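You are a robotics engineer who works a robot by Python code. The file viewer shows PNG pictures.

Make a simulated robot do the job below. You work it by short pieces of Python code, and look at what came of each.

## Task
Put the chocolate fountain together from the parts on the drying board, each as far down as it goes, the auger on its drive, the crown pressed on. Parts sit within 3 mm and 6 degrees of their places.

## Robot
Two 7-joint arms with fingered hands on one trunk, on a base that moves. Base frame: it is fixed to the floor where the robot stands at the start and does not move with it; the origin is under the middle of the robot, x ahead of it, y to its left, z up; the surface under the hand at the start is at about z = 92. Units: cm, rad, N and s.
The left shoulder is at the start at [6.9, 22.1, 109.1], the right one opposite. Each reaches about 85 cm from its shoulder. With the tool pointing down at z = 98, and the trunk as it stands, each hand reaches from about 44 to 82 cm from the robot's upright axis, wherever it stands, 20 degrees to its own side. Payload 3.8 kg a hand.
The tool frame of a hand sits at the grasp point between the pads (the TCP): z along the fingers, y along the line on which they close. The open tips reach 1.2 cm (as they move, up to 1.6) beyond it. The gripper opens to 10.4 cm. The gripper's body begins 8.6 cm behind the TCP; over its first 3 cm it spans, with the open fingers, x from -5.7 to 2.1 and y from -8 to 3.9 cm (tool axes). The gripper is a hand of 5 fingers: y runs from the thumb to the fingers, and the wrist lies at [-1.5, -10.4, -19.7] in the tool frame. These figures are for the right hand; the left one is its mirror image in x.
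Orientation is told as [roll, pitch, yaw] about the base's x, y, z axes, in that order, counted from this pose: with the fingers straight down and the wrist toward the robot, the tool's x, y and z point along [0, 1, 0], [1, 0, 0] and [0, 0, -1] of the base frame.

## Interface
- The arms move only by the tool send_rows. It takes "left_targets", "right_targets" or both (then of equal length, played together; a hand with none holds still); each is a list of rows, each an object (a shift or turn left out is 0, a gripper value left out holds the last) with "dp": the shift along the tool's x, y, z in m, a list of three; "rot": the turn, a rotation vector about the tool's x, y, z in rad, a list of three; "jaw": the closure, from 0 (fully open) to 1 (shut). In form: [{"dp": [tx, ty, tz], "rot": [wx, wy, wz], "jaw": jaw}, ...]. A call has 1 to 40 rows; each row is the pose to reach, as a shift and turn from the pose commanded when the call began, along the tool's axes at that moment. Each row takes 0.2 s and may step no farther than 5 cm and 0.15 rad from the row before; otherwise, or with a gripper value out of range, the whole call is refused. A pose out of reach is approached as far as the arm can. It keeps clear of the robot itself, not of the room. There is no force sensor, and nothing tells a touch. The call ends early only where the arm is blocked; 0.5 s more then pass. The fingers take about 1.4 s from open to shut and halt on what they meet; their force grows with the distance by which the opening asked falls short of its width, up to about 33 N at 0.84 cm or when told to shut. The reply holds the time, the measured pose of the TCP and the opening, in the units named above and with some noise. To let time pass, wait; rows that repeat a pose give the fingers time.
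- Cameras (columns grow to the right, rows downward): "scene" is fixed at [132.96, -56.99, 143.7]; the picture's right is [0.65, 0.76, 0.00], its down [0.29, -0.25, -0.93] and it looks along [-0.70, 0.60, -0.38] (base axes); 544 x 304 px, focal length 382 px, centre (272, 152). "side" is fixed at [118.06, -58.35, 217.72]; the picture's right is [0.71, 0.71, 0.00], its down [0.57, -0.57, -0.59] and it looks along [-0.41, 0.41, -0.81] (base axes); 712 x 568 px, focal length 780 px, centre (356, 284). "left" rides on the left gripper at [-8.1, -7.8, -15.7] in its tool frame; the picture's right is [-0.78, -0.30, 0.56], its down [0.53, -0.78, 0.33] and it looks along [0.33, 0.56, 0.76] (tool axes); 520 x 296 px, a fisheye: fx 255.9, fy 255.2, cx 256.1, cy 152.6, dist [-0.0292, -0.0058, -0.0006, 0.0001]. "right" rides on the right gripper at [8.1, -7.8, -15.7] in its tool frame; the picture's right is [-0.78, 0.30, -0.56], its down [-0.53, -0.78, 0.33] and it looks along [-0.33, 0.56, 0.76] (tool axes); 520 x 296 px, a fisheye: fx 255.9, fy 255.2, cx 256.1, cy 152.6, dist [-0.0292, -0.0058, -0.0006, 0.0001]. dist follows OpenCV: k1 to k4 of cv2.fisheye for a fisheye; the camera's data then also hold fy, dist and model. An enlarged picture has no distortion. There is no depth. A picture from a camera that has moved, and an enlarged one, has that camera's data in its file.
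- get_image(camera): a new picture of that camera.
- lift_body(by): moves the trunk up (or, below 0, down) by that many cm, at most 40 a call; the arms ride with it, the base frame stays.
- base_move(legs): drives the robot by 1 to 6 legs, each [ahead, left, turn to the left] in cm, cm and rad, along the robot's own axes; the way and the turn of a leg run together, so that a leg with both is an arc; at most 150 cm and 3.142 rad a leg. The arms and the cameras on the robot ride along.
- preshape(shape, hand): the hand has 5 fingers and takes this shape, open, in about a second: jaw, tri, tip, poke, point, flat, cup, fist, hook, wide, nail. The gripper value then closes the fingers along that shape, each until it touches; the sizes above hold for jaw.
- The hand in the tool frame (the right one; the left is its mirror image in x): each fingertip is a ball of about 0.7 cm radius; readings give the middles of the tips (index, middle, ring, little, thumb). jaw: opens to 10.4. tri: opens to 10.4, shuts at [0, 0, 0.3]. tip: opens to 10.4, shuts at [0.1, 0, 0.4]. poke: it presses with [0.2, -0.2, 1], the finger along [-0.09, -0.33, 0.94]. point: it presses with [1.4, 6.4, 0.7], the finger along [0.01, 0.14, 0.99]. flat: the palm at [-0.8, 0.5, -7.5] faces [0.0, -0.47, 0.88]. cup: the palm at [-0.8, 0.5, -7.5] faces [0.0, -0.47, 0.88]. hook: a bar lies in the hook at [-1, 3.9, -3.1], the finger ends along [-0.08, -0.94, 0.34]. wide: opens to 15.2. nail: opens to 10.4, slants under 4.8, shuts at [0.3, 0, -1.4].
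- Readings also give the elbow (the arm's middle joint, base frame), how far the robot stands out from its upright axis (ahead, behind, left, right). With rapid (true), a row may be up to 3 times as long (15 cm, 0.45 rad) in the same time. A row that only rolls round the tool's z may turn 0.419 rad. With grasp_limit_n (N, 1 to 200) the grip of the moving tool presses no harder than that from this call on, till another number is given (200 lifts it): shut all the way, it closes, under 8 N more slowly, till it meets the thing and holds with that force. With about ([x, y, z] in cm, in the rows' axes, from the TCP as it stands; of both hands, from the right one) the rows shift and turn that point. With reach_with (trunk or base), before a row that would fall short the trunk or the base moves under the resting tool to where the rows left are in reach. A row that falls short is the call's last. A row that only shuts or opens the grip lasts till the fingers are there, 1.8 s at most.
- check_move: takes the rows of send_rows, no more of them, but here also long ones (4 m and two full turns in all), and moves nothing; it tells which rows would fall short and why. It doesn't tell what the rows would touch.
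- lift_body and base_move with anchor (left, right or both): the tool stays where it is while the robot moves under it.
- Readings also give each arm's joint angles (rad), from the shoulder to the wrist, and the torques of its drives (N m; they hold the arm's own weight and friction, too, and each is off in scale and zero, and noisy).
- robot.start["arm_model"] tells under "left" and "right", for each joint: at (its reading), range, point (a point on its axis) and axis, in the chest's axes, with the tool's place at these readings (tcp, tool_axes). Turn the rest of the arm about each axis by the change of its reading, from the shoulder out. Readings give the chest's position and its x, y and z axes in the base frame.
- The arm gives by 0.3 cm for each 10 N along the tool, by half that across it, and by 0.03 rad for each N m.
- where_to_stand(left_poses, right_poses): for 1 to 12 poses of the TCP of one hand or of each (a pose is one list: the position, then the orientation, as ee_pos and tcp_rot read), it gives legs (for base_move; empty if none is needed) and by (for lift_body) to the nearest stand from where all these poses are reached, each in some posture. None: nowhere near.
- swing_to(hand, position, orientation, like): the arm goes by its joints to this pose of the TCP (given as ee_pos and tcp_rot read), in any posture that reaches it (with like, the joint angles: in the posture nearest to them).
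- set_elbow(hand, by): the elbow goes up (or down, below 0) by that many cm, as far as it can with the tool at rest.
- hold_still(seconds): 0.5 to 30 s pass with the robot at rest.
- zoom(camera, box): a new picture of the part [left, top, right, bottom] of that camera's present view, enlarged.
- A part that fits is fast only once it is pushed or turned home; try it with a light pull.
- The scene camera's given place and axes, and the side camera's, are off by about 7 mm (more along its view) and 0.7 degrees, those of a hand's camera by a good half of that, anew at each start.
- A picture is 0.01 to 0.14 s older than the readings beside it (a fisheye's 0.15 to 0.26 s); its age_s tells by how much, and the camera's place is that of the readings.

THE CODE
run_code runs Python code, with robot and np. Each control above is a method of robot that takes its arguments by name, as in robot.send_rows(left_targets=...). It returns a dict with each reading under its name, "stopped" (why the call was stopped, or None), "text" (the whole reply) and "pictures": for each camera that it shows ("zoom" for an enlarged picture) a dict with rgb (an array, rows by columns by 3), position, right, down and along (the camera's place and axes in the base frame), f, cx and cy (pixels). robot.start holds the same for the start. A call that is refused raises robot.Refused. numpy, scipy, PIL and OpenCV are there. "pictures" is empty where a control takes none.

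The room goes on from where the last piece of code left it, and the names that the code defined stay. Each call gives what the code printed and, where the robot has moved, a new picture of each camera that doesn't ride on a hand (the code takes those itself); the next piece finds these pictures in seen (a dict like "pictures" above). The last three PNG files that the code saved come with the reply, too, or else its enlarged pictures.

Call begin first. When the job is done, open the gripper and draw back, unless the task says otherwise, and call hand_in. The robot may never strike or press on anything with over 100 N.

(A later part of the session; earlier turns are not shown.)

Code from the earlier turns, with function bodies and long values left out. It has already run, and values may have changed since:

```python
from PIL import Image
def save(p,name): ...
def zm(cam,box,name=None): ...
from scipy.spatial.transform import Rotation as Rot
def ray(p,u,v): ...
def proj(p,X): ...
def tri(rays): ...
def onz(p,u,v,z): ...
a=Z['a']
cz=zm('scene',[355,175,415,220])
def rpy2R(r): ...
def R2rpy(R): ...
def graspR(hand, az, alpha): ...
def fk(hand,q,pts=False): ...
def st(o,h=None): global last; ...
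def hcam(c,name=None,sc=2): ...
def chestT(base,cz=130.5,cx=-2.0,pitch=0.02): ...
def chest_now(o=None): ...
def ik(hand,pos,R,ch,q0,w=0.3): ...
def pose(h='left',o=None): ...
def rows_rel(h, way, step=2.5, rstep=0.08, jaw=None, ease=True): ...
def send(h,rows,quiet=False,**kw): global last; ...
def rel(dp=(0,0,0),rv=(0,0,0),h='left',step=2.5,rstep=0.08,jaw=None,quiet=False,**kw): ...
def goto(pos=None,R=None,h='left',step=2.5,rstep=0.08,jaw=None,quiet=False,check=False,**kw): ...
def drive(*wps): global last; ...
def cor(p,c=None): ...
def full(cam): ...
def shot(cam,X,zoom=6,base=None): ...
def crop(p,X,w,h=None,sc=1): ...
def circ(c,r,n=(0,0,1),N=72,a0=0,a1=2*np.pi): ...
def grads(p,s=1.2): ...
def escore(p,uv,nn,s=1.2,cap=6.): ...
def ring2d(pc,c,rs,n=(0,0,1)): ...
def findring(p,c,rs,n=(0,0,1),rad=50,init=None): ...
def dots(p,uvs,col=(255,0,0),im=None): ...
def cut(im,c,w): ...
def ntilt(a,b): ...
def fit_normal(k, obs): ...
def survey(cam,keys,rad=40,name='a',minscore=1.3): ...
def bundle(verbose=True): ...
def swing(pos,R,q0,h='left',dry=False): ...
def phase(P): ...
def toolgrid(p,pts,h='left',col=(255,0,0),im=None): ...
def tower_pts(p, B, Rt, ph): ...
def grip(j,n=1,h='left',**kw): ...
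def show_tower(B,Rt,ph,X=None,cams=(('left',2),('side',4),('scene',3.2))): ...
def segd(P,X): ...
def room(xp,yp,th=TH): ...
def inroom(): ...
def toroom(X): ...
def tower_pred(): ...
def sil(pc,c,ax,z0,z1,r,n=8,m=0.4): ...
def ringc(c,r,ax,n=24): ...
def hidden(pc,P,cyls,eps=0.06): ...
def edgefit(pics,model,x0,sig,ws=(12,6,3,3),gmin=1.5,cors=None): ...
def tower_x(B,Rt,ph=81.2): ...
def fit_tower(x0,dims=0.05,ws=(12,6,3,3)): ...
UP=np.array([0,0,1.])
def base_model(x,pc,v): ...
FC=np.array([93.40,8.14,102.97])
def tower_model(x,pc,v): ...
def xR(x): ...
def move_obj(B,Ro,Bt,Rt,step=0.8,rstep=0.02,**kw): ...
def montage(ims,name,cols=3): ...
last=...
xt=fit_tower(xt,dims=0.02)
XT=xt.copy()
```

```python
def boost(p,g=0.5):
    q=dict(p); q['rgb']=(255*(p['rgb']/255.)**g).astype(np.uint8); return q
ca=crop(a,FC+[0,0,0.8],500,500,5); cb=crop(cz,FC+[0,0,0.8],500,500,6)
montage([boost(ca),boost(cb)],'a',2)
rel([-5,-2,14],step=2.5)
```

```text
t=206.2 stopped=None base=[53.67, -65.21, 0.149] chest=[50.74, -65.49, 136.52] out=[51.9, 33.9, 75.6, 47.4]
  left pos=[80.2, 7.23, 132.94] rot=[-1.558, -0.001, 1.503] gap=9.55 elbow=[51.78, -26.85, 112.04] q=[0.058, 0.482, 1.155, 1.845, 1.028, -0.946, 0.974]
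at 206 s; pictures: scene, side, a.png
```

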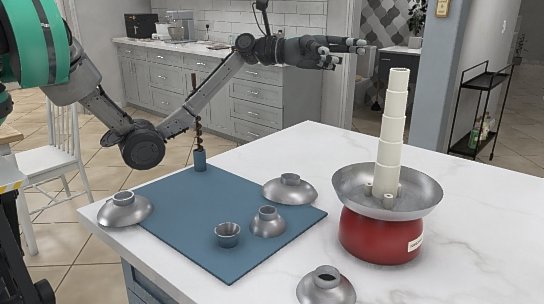

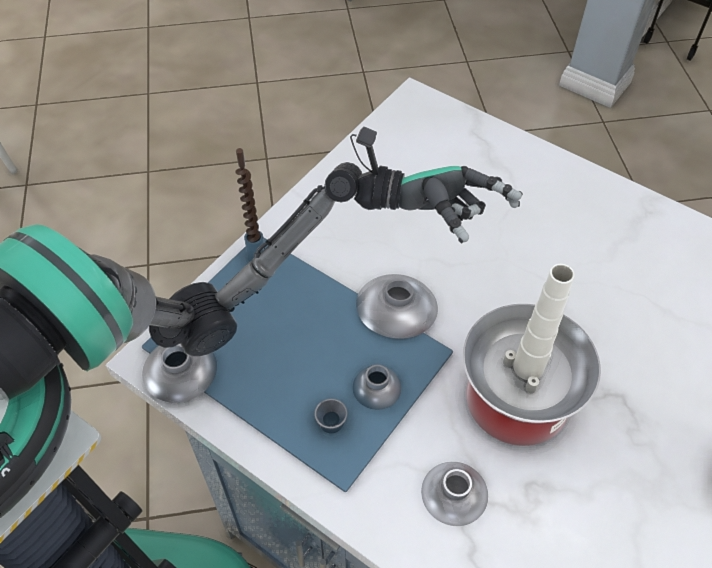

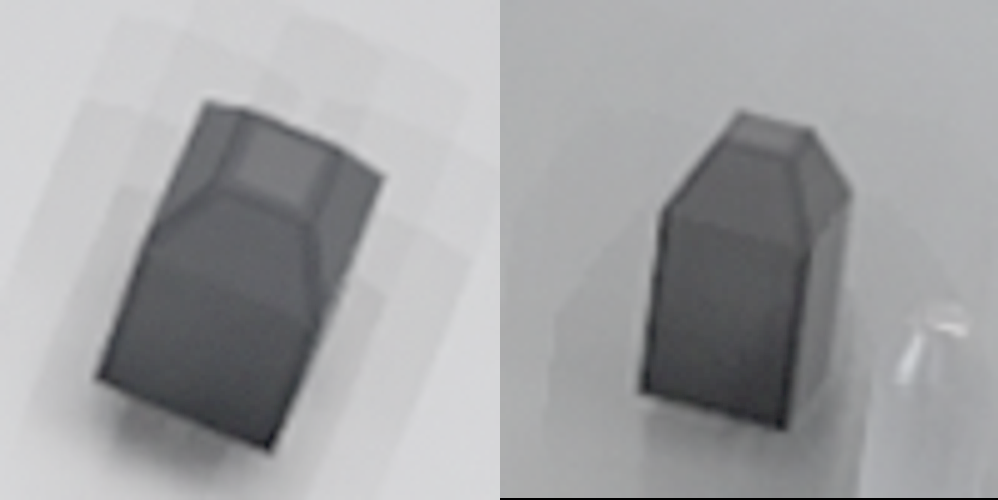

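```python
V=[]
for s,c_ in [((96,378),(140,392)),((273,453),(287,431)),((145,250),(165,210)),((321,325),(308,249)),((385,177),(352,192)),((217,188),(226,141)),((311,226),(294,157)),((338,149),(311,127)),((245,110),(241,111))]:
    X,e=tri([ray(cor(ca),*s),ray(cor(cb),*c_)]); V.append(X); print(X-FC,round(e[0],3))
A1=onz(cor(ca),96,378,FC[2]);A2=onz(cor(ca),273,453,FC[2]); print(np.linalg.norm(A2-A1),np.degrees(np.arctan2(*(A2-A1)[1::-1])))
A1=onz(cor(cb),140,392,FC[2]);A2=onz(cor(cb),287,431,FC[2]); print(np.linalg.norm(A2-A1),np.degrees(np.arctan2(*(A2-A1)[1::-1])))
pa=shot('scene',[36,-3.6,119]); pb=shot('side',[36,-3.6,119]); pc_=shot('scene',[36,-3.6,98]);pd=shot('side',[36,-3.6,98])
montage([crop(pa,[36,-3.6,119],300,600,2),crop(pb,[36,-3.6,119],300,600,2),crop(pc_,[36,-3.6,98],300,600,2),crop(pd,[36,-3.6,98],300,600,2)],'a',4)
```

```text
[-0.25  -0.492  0.029] 0.004
[ 0.494 -0.257  0.031] 0.002
[-0.234 -0.499  1.132] 0.004
[ 0.496 -0.27   1.125] 0.009
[0.246 0.503 1.084] 0.01
[-0.099 -0.262  1.514] 0.019
[ 0.275 -0.164  1.541] 0.004
[0.126 0.216 1.524] 0.007
[-0.256  0.122  1.493] 0.009
0.7784176801949639 17.49659503115291
0.7832122093981583 17.814356544815066
at 206 s; pictures: a.png
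```

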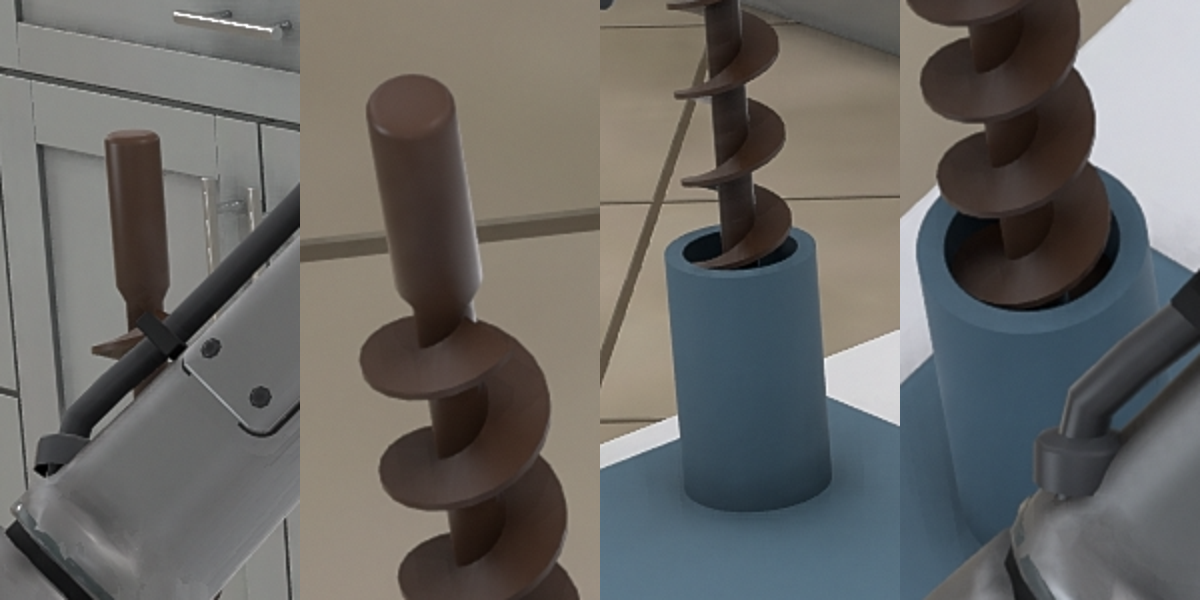

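```python
DPH=17.6
c1=crop(pa,[36,-3.6,119],300,600,2);c2_=crop(pb,[36,-3.6,119],300,600,2);c3=crop(pc_,[36,-3.6,98],300,600,2);c4=crop(pd,[36,-3.6,98],300,600,2)
AT,e=tri([ray(cor(c1),132,135),ray(cor(c2_),110.5,106)]); print('top',AT,e)
HT,e=tri([ray(cor(c3),141,251),ray(cor(c4),132,245)]); print('holder top',HT,e)
o_,d_=ray(cor(c3),158,512); print('holder base front',o_+d_*((HT[:2]-o_[:2])@d_[:2]/(d_[:2]@d_[:2])-1.8/np.linalg.norm(d_[:2])))
goto([84,0,140],graspR('left',25,90),quiet=True)
o=drive(room(15,-72.7)); print(inroom())
if not o['stopped']: o=drive(room(-13,-72.7)); print(inroom())
for pos in ([*AT[:2],121.7],[*AT[:2],133],[AT[0]-6,AT[1]-3,121.7]):
    swing(pos,graspR('left',25,90),last['left_joint angles'],dry=True)
```

```text
top [ 35.889  -3.662 122.918] [0.003369108962035683, 0.003369108962044244]
holder top [35.816 -3.646 99.32 ] [0.0009024756523214445, 0.0009024756523376408]
holder base front [37.353 -4.587 92.799]
t=210.7 stopped=None base=[26.59, -69.25, 0.154] chest=[23.25, -70.0, 136.62] out=[51.7, 35.7, 66.2, 47.4]
  left pos=[56.56, -4.56, 140.11] rot=[-1.575, 0.004, 2.012] gap=9.55 elbow=[34.76, -37.6, 110.89] q=[0.347, 0.215, 0.738, 2.272, -0.195, -1.091, 1.585]
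  right pos=[73.81, -84.06, 152.4] rot=[-0.003, -0.004, -0.167] gap=10.35 elbow=[45.87, -106.75, 156.19] q=[2.597, 0.75, -1.854, 1.536, -1.421, 1.71, -2.15]
[ 15.508 -72.54    0.154]
t=212.5 stopped=None base=[-1.11, -74.18, 0.161] chest=[-4.86, -74.74, 136.53] out=[51.2, 38.2, 66.2, 47.5]
  left pos=[27.69, -9.05, 140.3] rot=[-1.579, 0.003, 2.02] gap=9.55 elbow=[6.22, -42.1, 110.91] q=[0.347, 0.215, 0.74, 2.272, -0.194, -1.093, 1.583]
  right pos=[45.6, -88.38, 152.56] rot=[0.001, -0.007, -0.159] gap=10.35 elbow=[18.77, -111.34, 156.01] q=[2.597, 0.75, -1.854, 1.538, -1.422, 1.709, -2.149]
[-12.622 -73.107   0.161]
ik err 0.00 marg 0.51 [ 0.23  0.1   0.72  1.76 -0.46 -0.46  1.91] elbow [  3. -46. 109.]
ik err 0.00 marg 0.62 [ 0.36  0.24  0.66  1.89 -0.33 -0.77  1.77] elbow [  6. -42. 111.]
ik err 0.00 marg 0.48 [-0.01  0.08  0.73  2.   -0.37 -0.52  1.96] elbow [ -3. -48. 108.]
at 212 s; pictures: scene, side
```

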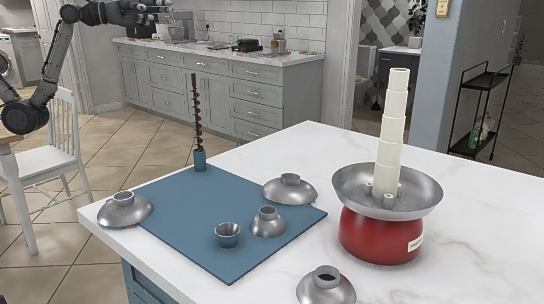

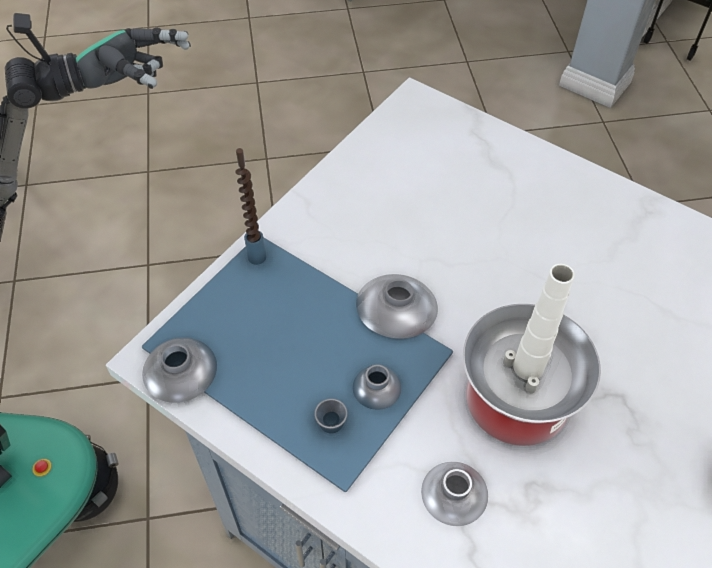

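```python
Ra=graspR('left',25,90)
goto(np.r_[AT[:2],121.4]-Ra[:,2]*6,Ra,jaw=0.6)
last=robot.hold_still(seconds=0.5)
P,R=pose()
hs=shot('side',P+R@[2,0,-3]); hc=shot('scene',P+R@[2,0,-3]); HP=(P,R)
hs2=boost(crop(hs,P+R@[2,0,-3],600,600,1),0.7); hc2=boost(crop(hc,P+R@[2,0,-3],700,600,2),0.7)
montage([hs2,hc2],'a',2)
p=shot('left',AT,zoom=3); dots(p,proj(cor(p),np.vstack([circ(AT,0.7,N=16),sil(cor(p),AT,UP,-4,0,0.7)[0]]))).save('b.png')
```

```text
t=215.7 stopped=None base=[-1.44, -74.2, 0.165] chest=[-4.25, -74.51, 136.46] out=[51.9, 38.2, 67.3, 47.4]
  left pos=[30.94, -6.07, 121.31] rot=[-1.56, -0.002, 2.003] gap=4.15 elbow=[-5.41, -44.34, 108.62] q=[-0.098, 0.211, 0.661, 1.981, -0.473, -0.579, 2.204]
at 216 s; pictures: scene, side, a.png, b.png
```

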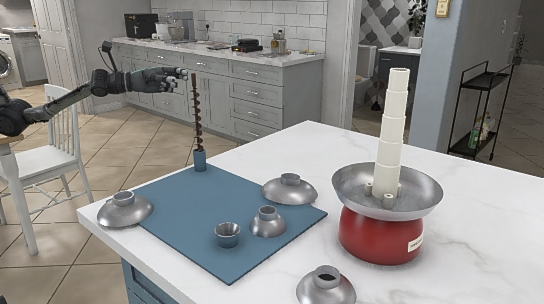

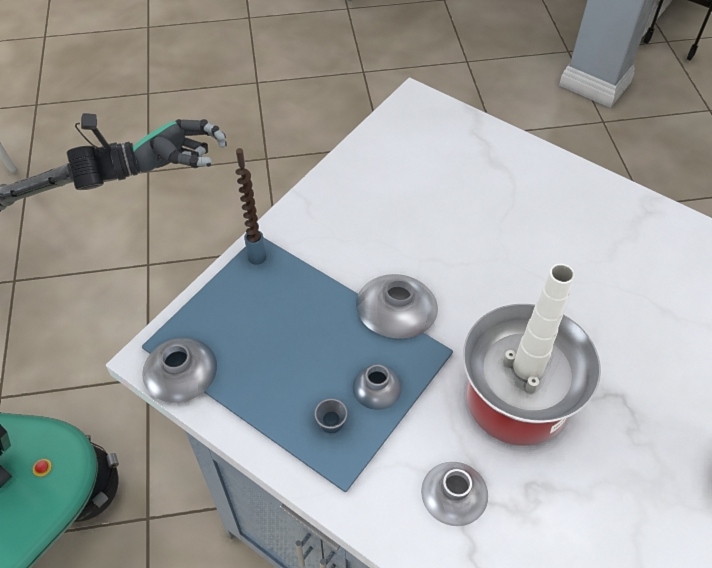

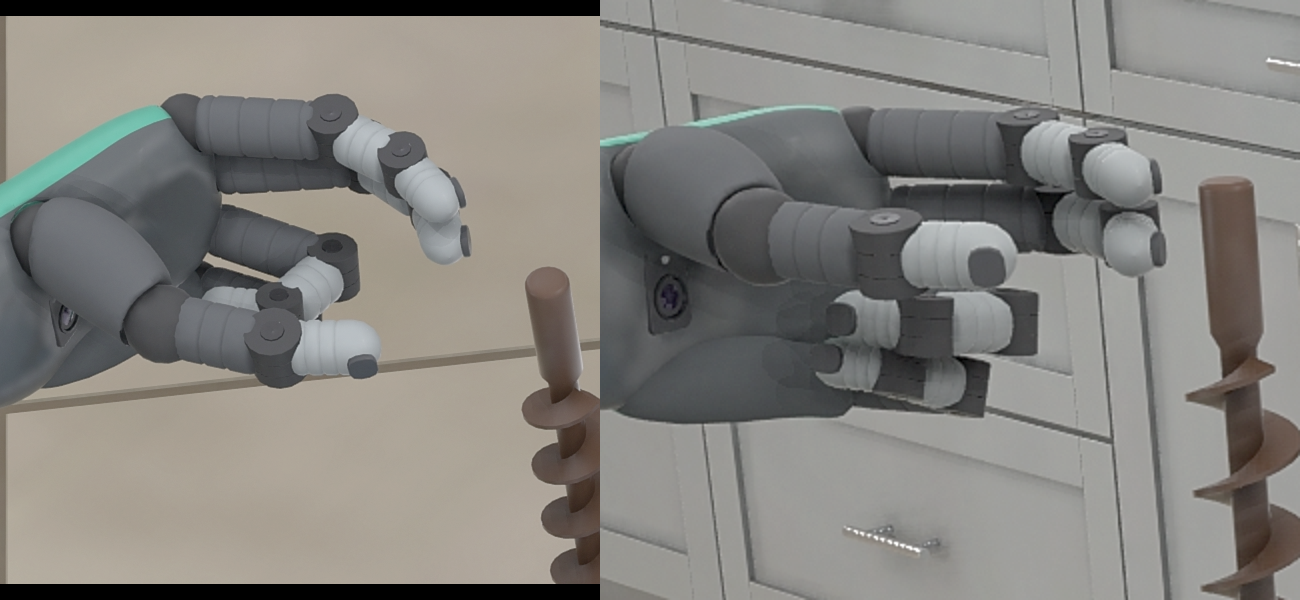

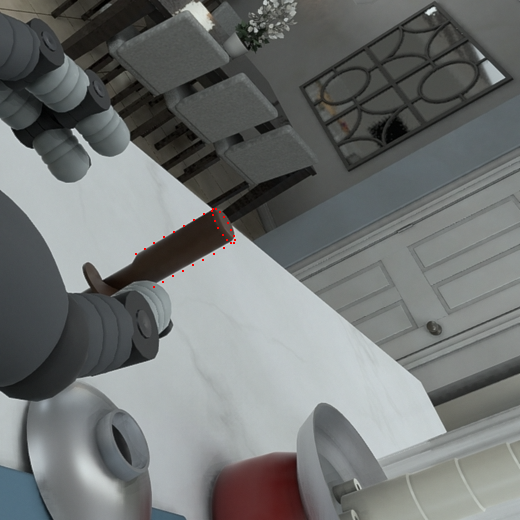

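```python
for n,(s,c_) in dict(ringPIP=((333,246),(413,291)),ringDIP=((278,295),(325,296)),idxPIP=((332,115),(427,115)),idxDIP=((402,150),(497,133)),thIP=((273,331),(283,219)),idxMCP=((183,115),(255,128)),thMCP=((155,322),(155,235)),thCMC=((35,225),(30,175)),thnail=((362,366),(387,267)),idxtip=((432,198),(520,175)),midtip=((441,243),(530,250))).items():
    X,e=tri([ray(cor(hs2),*s),ray(cor(hc2),*c_)]); print(n,HP[1].T@(X-HP[0]),round(e[0],2))
print(last['left_fingertips'])
```

```text
ringPIP [ 2.359  2.72  -3.285] 0.04
ringDIP [ 1.964 -0.072 -3.687] 0.0
idxPIP [-1.838  3.94  -3.28 ] 0.01
idxDIP [-1.688  3.459 -0.787] 0.02
thIP [-0.832 -3.813 -1.505] 0.04
idxMCP [-1.319  2.836 -7.769] 0.05
thMCP [-0.137 -4.071 -5.254] 0.0
thCMC [ -0.904  -2.574 -10.031] 0.21
thnail [ 0.159 -3.322  0.971] 0.0
idxtip [-0.91   2.643  0.455] 0.03
midtip [0.952 2.711 0.481] 0.01
[[-0.89, 2.83, 0.39], [0.87, 2.79, 0.28], [2.5, -0.69, -5.51], [3.61, -0.81, -6.23], [-0.02, -2.76, 0.33]]
at 216 s; pictures: none, as the robot has not moved
```

```python
goto(np.r_[AT[:2],121.45]-Ra[:,2]*0.37,Ra,step=1.2)
p=shot('left',AT,zoom=4); pc=cor(p)
im=dots(p,proj(pc,np.vstack([circ(AT,0.7,N=16),sil(pc,AT,UP,-4,0,0.7)[0]]))); toolgrid(p,last['left_fingertips'],col=(0,255,0),im=im)
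grip(0.77)
p=shot('side',AT); im2=toolgrid(p,last['left_fingertips'],col=(0,255,0))
p=shot('scene',AT); im3=toolgrid(p,last['left_fingertips'],col=(0,255,0))
montage([im,im2.crop((100,50,600,500)),im3],'a',3)
print(pose()[1].T@(np.r_[AT[:2],121.45]-pose()[0]))
```

```text
t=217.9 stopped=None base=[-1.44, -74.2, 0.165] chest=[-4.31, -74.49, 136.5] out=[51.9, 38.2, 68.7, 47.4]
  left pos=[35.72, -3.76, 121.47] rot=[-1.572, 0.001, 2.013] gap=4.15 elbow=[-0.72, -42.37, 108.81] q=[0.077, 0.253, 0.606, 1.796, -0.571, -0.555, 2.244]
gap 2.12 [[-0.82, 1.91, 0.48], [0.87, 1.92, 0.33], [2.47, -0.65, -5.68], [3.61, -0.81, -6.23], [-0.06, -1.79, 0.31]] None
[ 0.02  -0.001  0.23 ]
at 219 s; pictures: scene, side, a.png
```

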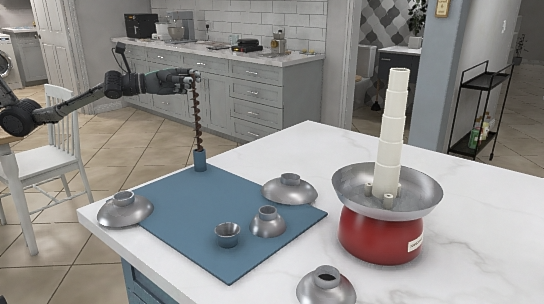

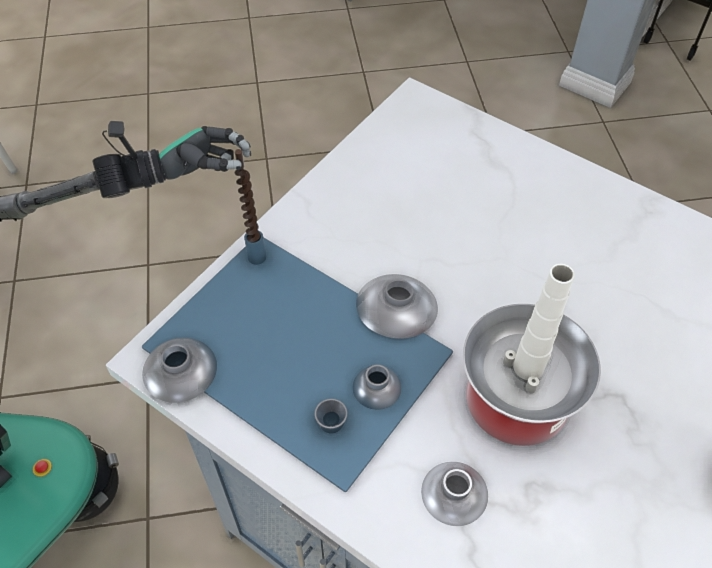

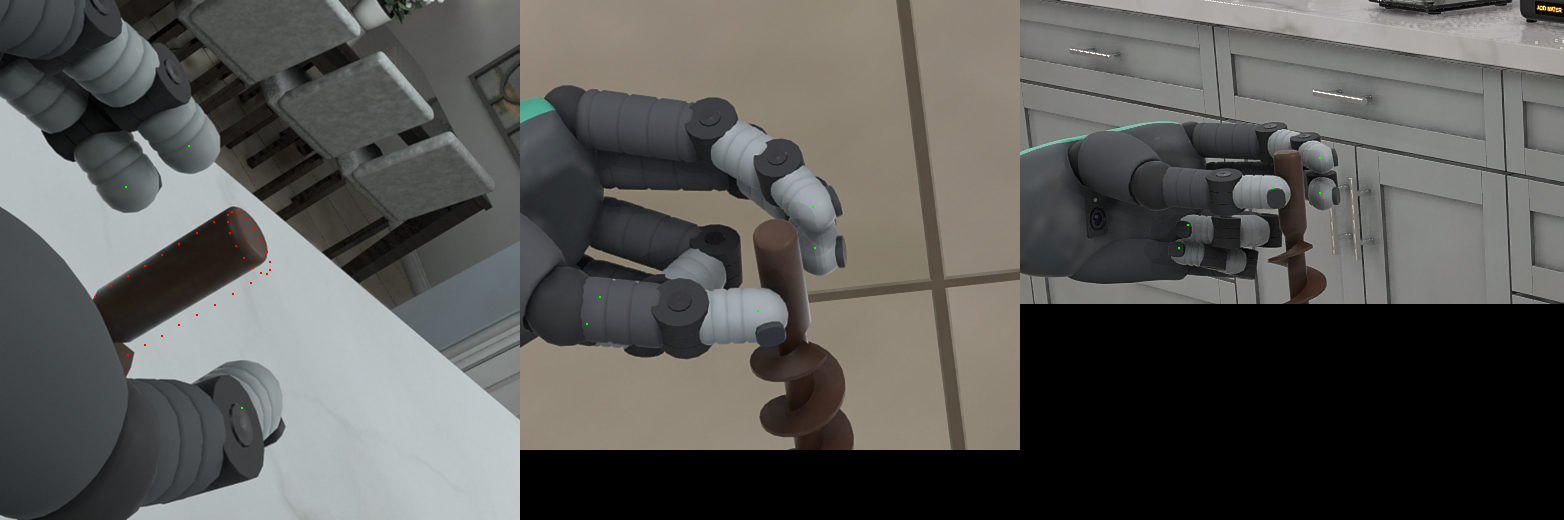

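```python
rel(-Ra[:,2]*0.18+Ra[:,1]*0.1,quiet=True)
grip(1.0,grasp_limit_n=5)
grip(1.0,2,grasp_limit_n=15)
st(last,'left')
def look(X,name='a',zl=4):
    p=shot('left',X,zoom=zl); ims=[] if p is None else [toolgrid(p,last['left_fingertips'],col=(0,255,0))]
    p=shot('side',X); ims.append(toolgrid(p,last['left_fingertips'],col=(0,255,0)).crop((100,30,620,550)))
    p=shot('scene',X)
    if p is not None: ims.append(toolgrid(p,last['left_fingertips'],col=(0,255,0)).crop((120,0,424,304)).resize((520,520),Image.LANCZOS))
    montage(ims,name,3)
look(AT-[0,0,1.5])
PA0,RA0=pose()
```

```text
gap 0.69 [[-0.95, 1.1, 0.56], [0.81, 1.2, 0.32], [2.5, -0.69, -5.87], [3.58, -0.8, -6.42], [0.04, -1.17, 0.28]] None
gap 0.65 [[-0.9, 1.09, 0.35], [0.94, 1.15, 0.32], [2.45, -0.65, -6.45], [3.63, -0.54, -6.98], [0.03, -1.19, 0.27]] None
t=221.8 stopped=None base=[-1.44, -74.2, 0.165] chest=[-4.33, -74.49, 136.5] out=[51.9, 38.2, 67.8, 47.4]
  left pos=[35.39, -3.76, 121.47] rot=[-1.572, 0.003, 2.013] gap=0.65 elbow=[-1.11, -42.72, 108.92] q=[0.07, 0.255, 0.609, 1.801, -0.562, -0.559, 2.241]
at 222 s; pictures: scene, side, a.png
```

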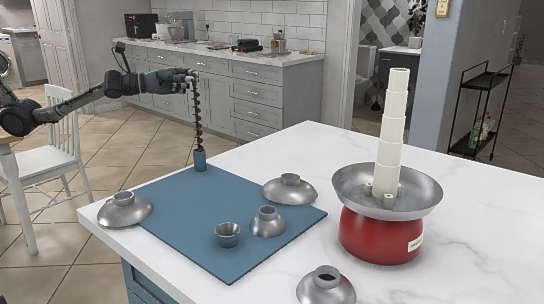

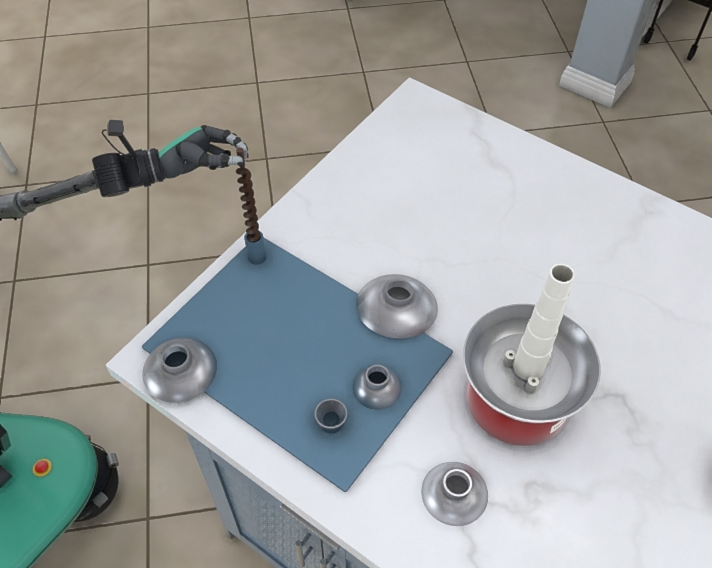

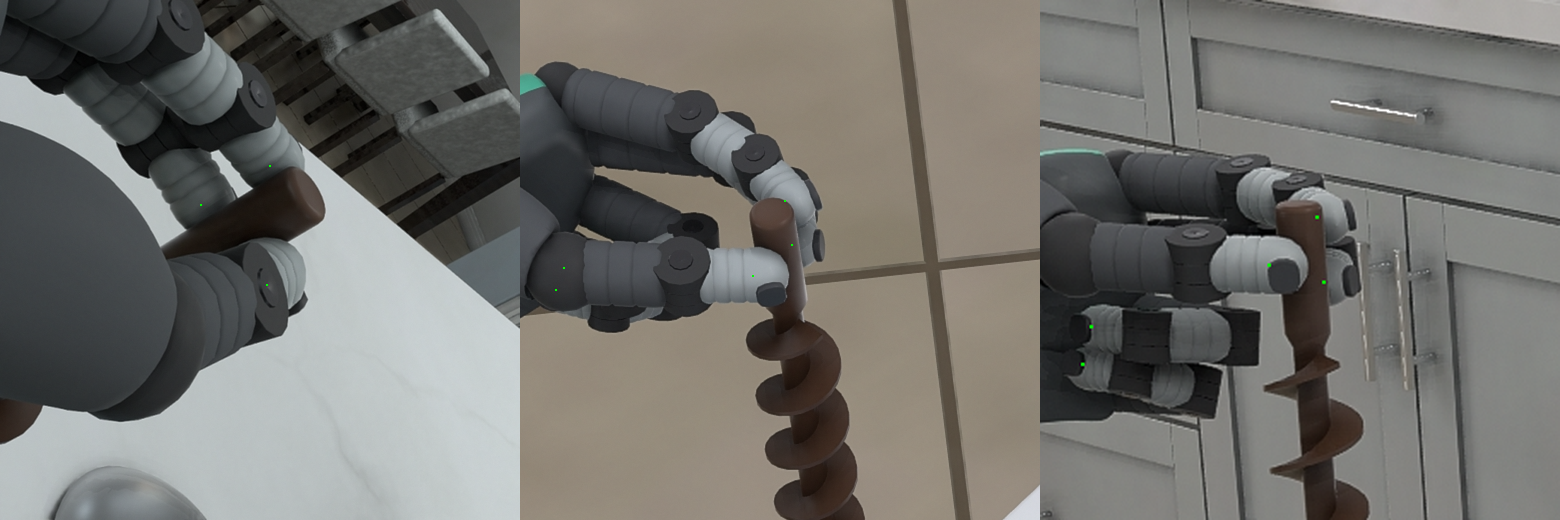

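```python
rel([0,0,4],step=0.6,quiet=True)
p0_=shot('scene',[35.8,-3.6,99])
rel([0,0,6],step=0.8)
p1=shot('scene',[35.8,-3.6,104]);p2=shot('side',[35.8,-3.6,104])
montage([crop(p0_,[35.8,-3.6,99],400,600,2),boost(crop(p1,[35.8,-3.6,104],400,600,2),0.7),boost(crop(p2,[35.8,-3.6,104],400,600,2),0.7)],'a',3)
look(pose()[0],'b')
```

```text
t=226.4 stopped=None base=[-1.44, -74.2, 0.165] chest=[-4.32, -74.48, 136.5] out=[51.9, 38.2, 67.7, 47.4]
  left pos=[35.35, -3.75, 131.36] rot=[-1.572, 0.001, 2.013] gap=0.61 elbow=[0.05, -37.83, 111.02] q=[0.138, 0.429, 0.579, 1.927, -0.354, -0.82, 2.105]
at 226 s; pictures: scene, side, a.png, b.png
```

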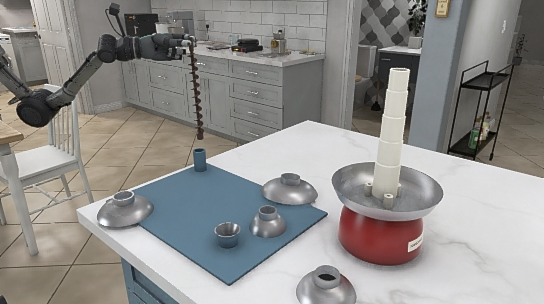

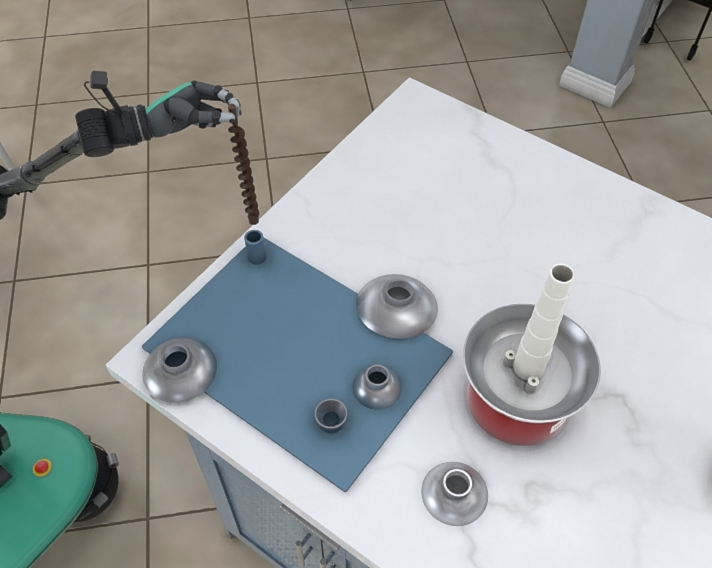

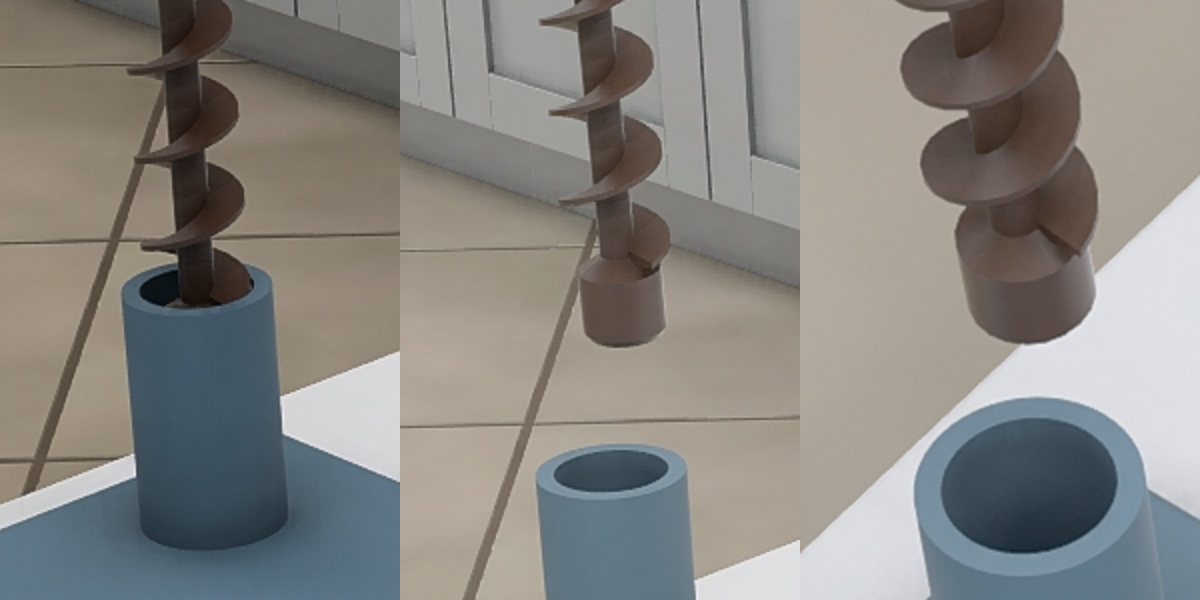

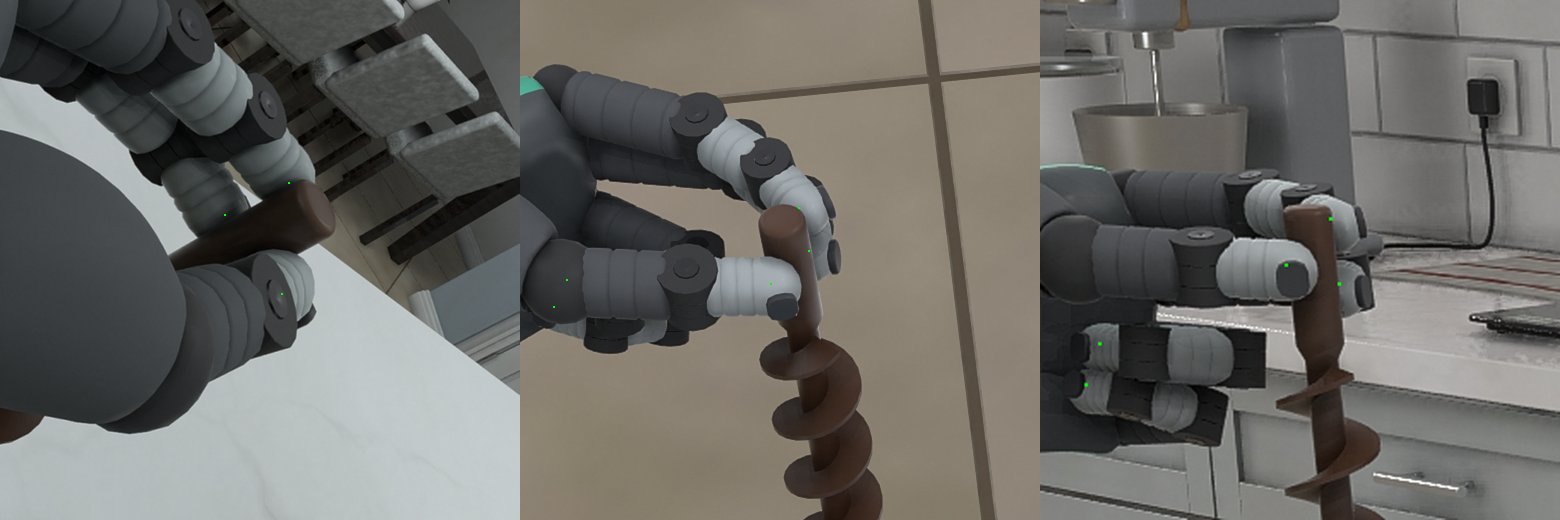

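```python
def auger_model(x,pc,v):
    B=x[:3]; Rt=xR(x); ax=Rt[:,2]; L,rh,rc,rt,rf,pit,th=x[6:13]
    Ps=[];Ts=[];vs=[]
    def add(a_,t_,v_=None): Ps.append(a_);Ts.append(t_);vs.append(np.ones(len(a_),bool) if v_ is None else v_)
    add(*sil(pc,B,ax,0,1.6,rh,8,0.2)); add(*sil(pc,B,ax,L-3.7,L,rt,10,0.3))
    cd=pc['position']-B; cd=cd-ax*(cd@ax); cd/=np.linalg.norm(cd)
    a_,t_=ringc(B,rh,ax,32); add(a_,t_,((a_-B)@cd>0.1)|((pc['position']-B)@ax<0))
    a_,t_=ringc(B+ax*L,rt-0.04,ax,24); above=(pc['position']-B-ax*L)@ax>0; add(a_,t_,((a_-B-ax*L)@cd<0)==above)
    a_,t_=sil(pc,B,ax,2.5,L-5,rc,50,0.2); add(a_,t_)
    an=np.arange(0.3,2*np.pi*9.3,0.17)
    for dz in (0,th):
        e=np.stack([np.cos(an),np.sin(an),0*an],1); a_=B+(rf*e+np.outer(2.0+dz+pit*an/2/np.pi,[0,0,1]))@Rt.T
        t_=(rf*np.stack([-np.sin(an),np.cos(an),0*an],1)+[0,0,pit/2/np.pi])@Rt.T; t_/=np.linalg.norm(t_,axis=1)[:,None]
        front=(e@Rt.T)@cd; ab=(pc['position']-a_)@ax>0
        add(a_,t_,(front>0.05) if dz==0 else ((front<0)&(front>-0.8)&ab))
    P=np.vstack(Ps);T=np.vstack(Ts);vis=np.concatenate(vs)
    if v and TOWERED:
        vis&=~hidden(pc,P,[(XT[:3],UP,0,27.6,1.76)],0.0) | ((P[:,2]>130.6)&(pc['position'][2]>P[:,2]))
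    return P,T,vis
TOWERED=False
AX=np.array([30.1,1.05,0.45,0.65,1.3,2.4,0.18])
def fit_auger(x0,dims=0.02,ws=(12,6,3,3),cams=('side','scene'),lo=3,sig=(1,1,1,3,3,30),name='a'):
    B=x0[:3]; ax=xR(x0)[:,2]; pics=[]
    for c in cams:
        for s in ([lo,24] if c=='side' else [lo,15,25]):
            p=shot(c,B+ax*s,zoom=6 if c=='side' else 5)
            if p is not None: p['_c']=B+ax*s; pics.append(p)
    x,sd,ims,q=edgefit(pics,auger_model,x0,list(sig)+[dims]*7,ws)
    print('x',x,'top',x[:3]+xR(x)[:,2]*x[6],'\nsd',sd[:7],q)
    out=[]
    for p,im in zip(pics,ims):
        u=proj(cor(p),p['_c'])[0][0]
        im=im.crop((int(u-130),0,int(u+130),im.size[1])) if p['cam']=='side' else im.crop((int(u-70),0,int(u+70),304)).resize((262,568),Image.LANCZOS)
        out.append(im)
    montage(out,name,5); return x
c1=crop(p1,[35.8,-3.6,104],400,600,2);c2_=crop(p2,[35.8,-3.6,104],400,600,2)
Bq,e=tri([ray(cor(c1),225,334),ray(cor(c2_),232,298)]); print(Bq,e)
top=pose()[0]+pose()[1]@[-1.45,0,0.35]; d=(top-Bq)/np.linalg.norm(top-Bq)
xa=fit_auger(np.r_[Bq,np.degrees(-d[1]),np.degrees(d[0]),17,AX],dims=0.15,ws=(12,8,5,3,3))
```

```text
[ 35.151  -2.578 102.656] [0.02067218837306504, 0.020672188373073875]
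x [ 35.238  -2.614 102.816   1.934   0.887  11.715  29.933   1.011   0.425   0.633   1.332   2.361   0.17 ] top [ 35.701  -3.624 132.728] 
sd [0.016 0.011 0.03  0.038 0.059 4.07  0.04 ] (1031, 0.2670801070422259)
at 226 s; pictures: a.png
```

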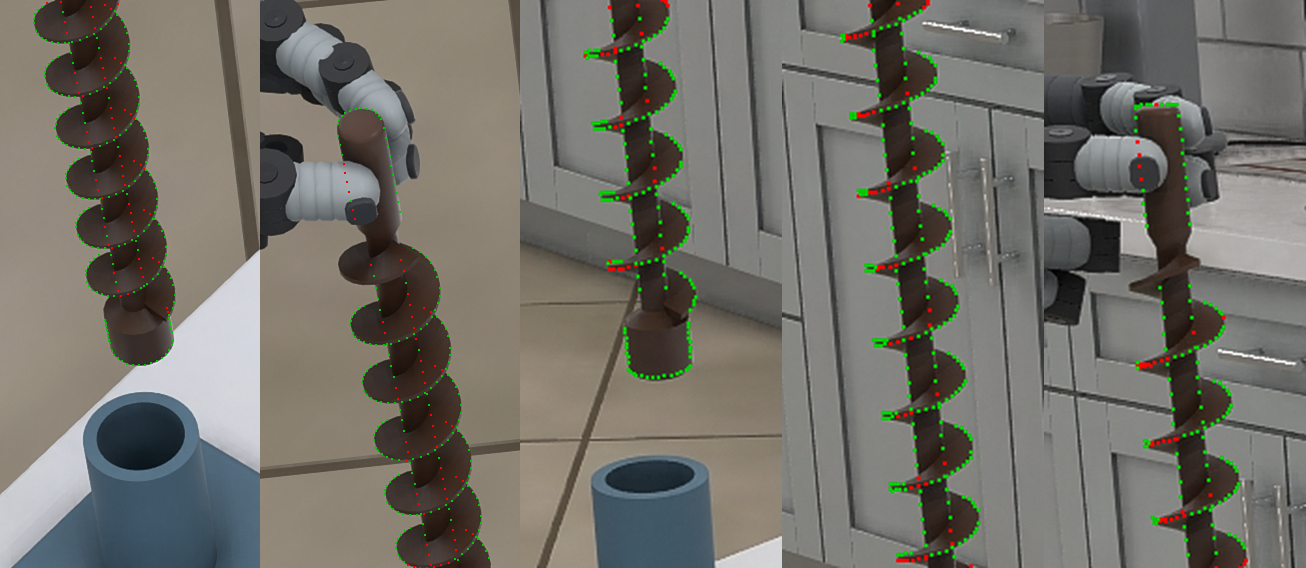

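```python
AX=xa[6:].copy()
P,R=pose(); AinH=(R.T@(xa[:3]-P),R.T@xR(xa))
def auger_pred():
    P,R=pose(); B=P+R@AinH[0]; e=Rot.from_matrix(R@AinH[1]).as_euler('zxy',degrees=True); return np.r_[B,e[1],e[2],e[0],AX]
def W(x,y,z):
    bx,by,t=last['robot x, y, heading']; return np.array([bx+x*np.cos(t)-y*np.sin(t),by+x*np.sin(t)+y*np.cos(t),z])
rel([0,0,25],step=2,quiet=True)
Lp=W(60,28,168); Lr=graspR('left',-15,90)
print(goto(Lp,Lr,check=True).split('\n')[0])
Bb=Lp-[0,0,28.5]
def camR(pos,R):
    return dict(position=pos+R@[8.1,-7.8,-15.7],right=R@[-0.78,0.30,-0.56],down=R@[-0.53,-0.78,0.33],along=R@[-0.33,0.56,0.76],f=255.9,fy=255.2,cx=256.1,cy=152.6,model='fisheye',dist=[-0.0292,-0.0058,-0.0006,0.0001])
for pos in [(62,5,118),(66,8,118),(60,0,122)]:
  for rpy in [(0,-1.57,0.9),(0,-1.9,0.9),(0,-1.8,0.6),(0.0,-1.8,1.2)]:
    R_=rpy2R(rpy); c=camR(W(*pos),R_); d=Bb-c['position']
    print(pos,rpy,proj(c,Bb)[0].round(0),'dist %.0f off %.0f'%(np.linalg.norm(d),np.degrees(np.arccos(d[2]/np.linalg.norm(d)))),goto(W(*pos),R_,h='right',check=True).split('\n')[0][:90])
```

```text
every row is in reach
(62, 5, 118) (0, -1.57, 0.9) [157.  37.] dist 43 off 47 right hand would fall short: row 13, 14, 15, 16, 17, 18, 19, 20, 21, 22, 23, 24, 25 (row 1
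(62, 5, 118) (0, -1.9, 0.9) [129.  80.] dist 44 off 40 right hand would fall short: row 14, 15, 16, 17, 18, 19, 20, 21, 22, 23, 24, 25, 26, 27, 2
(62, 5, 118) (0, -1.8, 0.6) [135.  29.] dist 41 off 38 right hand would fall short: row 14, 15, 16, 17, 18, 19, 20, 21, 22, 23, 24, 25, 26 (row 1
(62, 5, 118) (0.0, -1.8, 1.2) [150. 101.] dist 46 off 45 right hand would fall short: row 28, 29 (row 28: the arm is stretched; short by 0.6 cm and
(66, 8, 118) (0, -1.57, 0.9) [165.  14.] dist 40 off 43 right hand would fall short: row 13, 14, 15, 16, 17, 18, 19, 20, 21, 22, 23, 24, 25 (row 1
(66, 8, 118) (0, -1.9, 0.9) [138.  55.] dist 42 off 35 right hand would fall short: row 14, 15, 16, 17, 18, 19, 20, 21, 22, 23, 24, 25, 26, 27, 2
(66, 8, 118) (0, -1.8, 0.6) [153.   6.] dist 39 off 32 right hand would fall short: row 14, 15, 16, 17, 18, 19, 20, 21, 22, 23, 24, 25, 26 (row 1
(66, 8, 118) (0.0, -1.8, 1.2) [151.  77.] dist 43 off 41 right hand would fall short: row 27, 28, 29 (row 27: the arm is stretched; short by 1.5 cm
(60, 0, 122) (0, -1.57, 0.9) [126.  62.] dist 45 off 55 right hand would fall short: row 14, 15, 16, 17, 18, 19, 20, 21, 22, 23, 24, 25 (row 14: j
(60, 0, 122) (0, -1.9, 0.9) [ 98. 104.] dist 45 off 48 right hand would fall short: row 14, 15, 16, 17, 18, 19, 20, 21, 22, 23, 24, 25, 26, 27, 2
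(60, 0, 122) (0, -1.8, 0.6) [96. 47.] dist 42 off 47 right hand would fall short: row 14, 15, 16, 17, 18, 19, 20, 21, 22, 23, 24, 25, 26 (row 1
(60, 0, 122) (0.0, -1.8, 1.2) [127. 130.] dist 48 off 53 every row is in reach
at 230 s; pictures: scene, side
```

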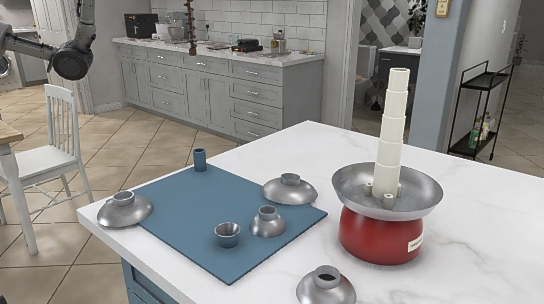

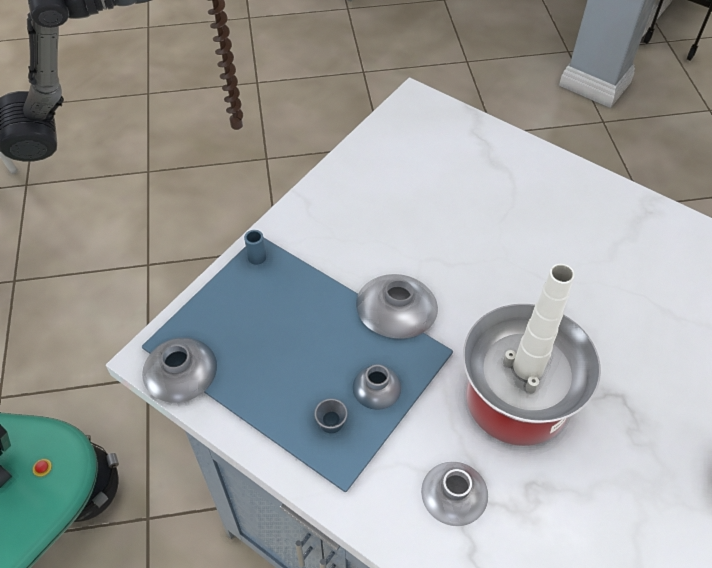

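```python
RP0=pose('right'); RREL=(np.array(last['robot x, y, heading']),)
goto(W(58,-2,121),rpy2R((0,-1.8,1.2)),h='right')
Pr,Rr_=pose('right'); c=camR(Pr,Rr_); print(c['position'],Pr)
tips=Pr+np.array(last['right_fingertips'])@Rr_.T
for xy in [(55,15),(52,12),(55,10),(58,8),(50,15)]:
    Lp=W(*xy,170); Bb=Lp-[0,0,28.5]; d=Bb-c['position']
    print(xy,proj(c,Bb)[0].round(0),'dist %.0f off %.0f'%(np.linalg.norm(d),np.degrees(np.arccos(d[2]/np.linalg.norm(d)))),'tips %.0f'%np.linalg.norm(tips-Bb,axis=1).min(),goto(Lp,graspR('left',-25,90),check=True).split('\n')[0][:90])
```

```text
t=237.6 stopped=None base=[-1.44, -74.2, 0.165] chest=[-4.12, -74.47, 136.73] out=[60.8, 38.2, 67.8, 37.2]
  right pos=[56.09, -66.67, 120.92] rot=[3.137, -1.338, -1.939] gap=10.35 elbow=[25.49, -99.72, 117.52] q=[0.791, 0.339, -1.051, 0.911, -2.632, -1.272, -2.581]
[ 43.628 -76.268 109.717] [ 56.09 -66.67 120.92]
(55, 15) [170.  89.] dist 42 off 40 tips 23 every row is in reach
(52, 12) [176.  68.] dist 39 off 36 tips 21 every row is in reach
(55, 10) [196.  80.] dist 39 off 35 tips 20 every row is in reach
(58, 8) [216.  92.] dist 39 off 35 tips 18 every row is in reach
(50, 15) [155.  64.] dist 41 off 38 tips 24 every row is in reach
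at 238 s; pictures: scene, side
```

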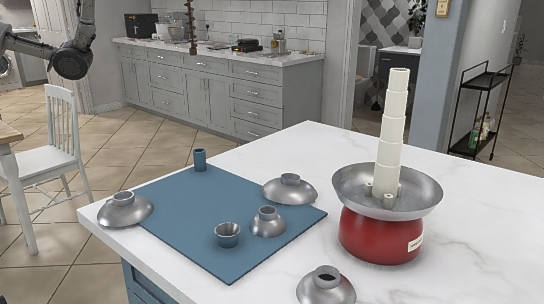

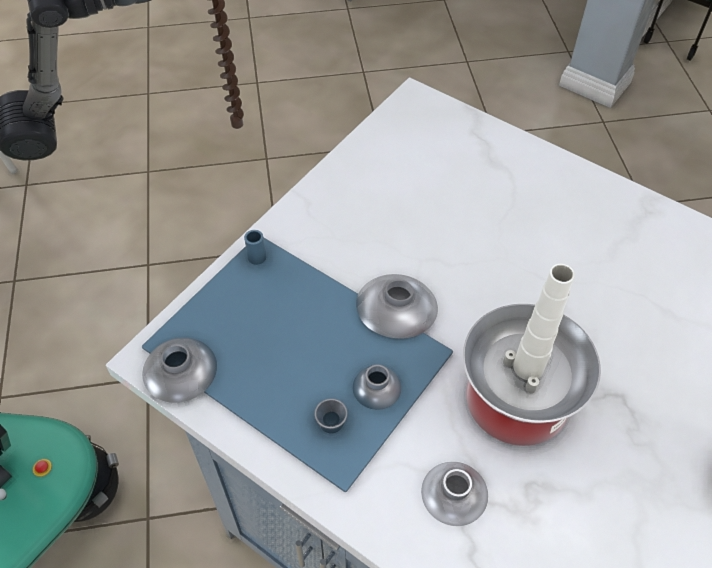

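```python
goto(W(55,13,167),graspR('left',-25,90),step=2)
last=robot.hold_still(seconds=1)
xp=auger_pred()
pr=shot('right',xp[:3],zoom=6)
hcam('right')
montage([pr,boost(crop(pr,xp[:3],520,520,3),0.55)],'a',2)
```

```text
t=244.0 stopped=None base=[-1.44, -74.2, 0.165] chest=[-4.08, -74.49, 136.57] out=[60.8, 38.2, 34.5, 37.4]
  left pos=[50.75, -52.41, 167.23] rot=[-1.576, -0.004, 1.132] gap=0.44 elbow=[23.67, -41.7, 135.45] q=[1.431, 0.236, -0.37, 1.798, 0.122, -1.59, 1.977]
at 245 s; pictures: scene, side, right.png, a.png
```

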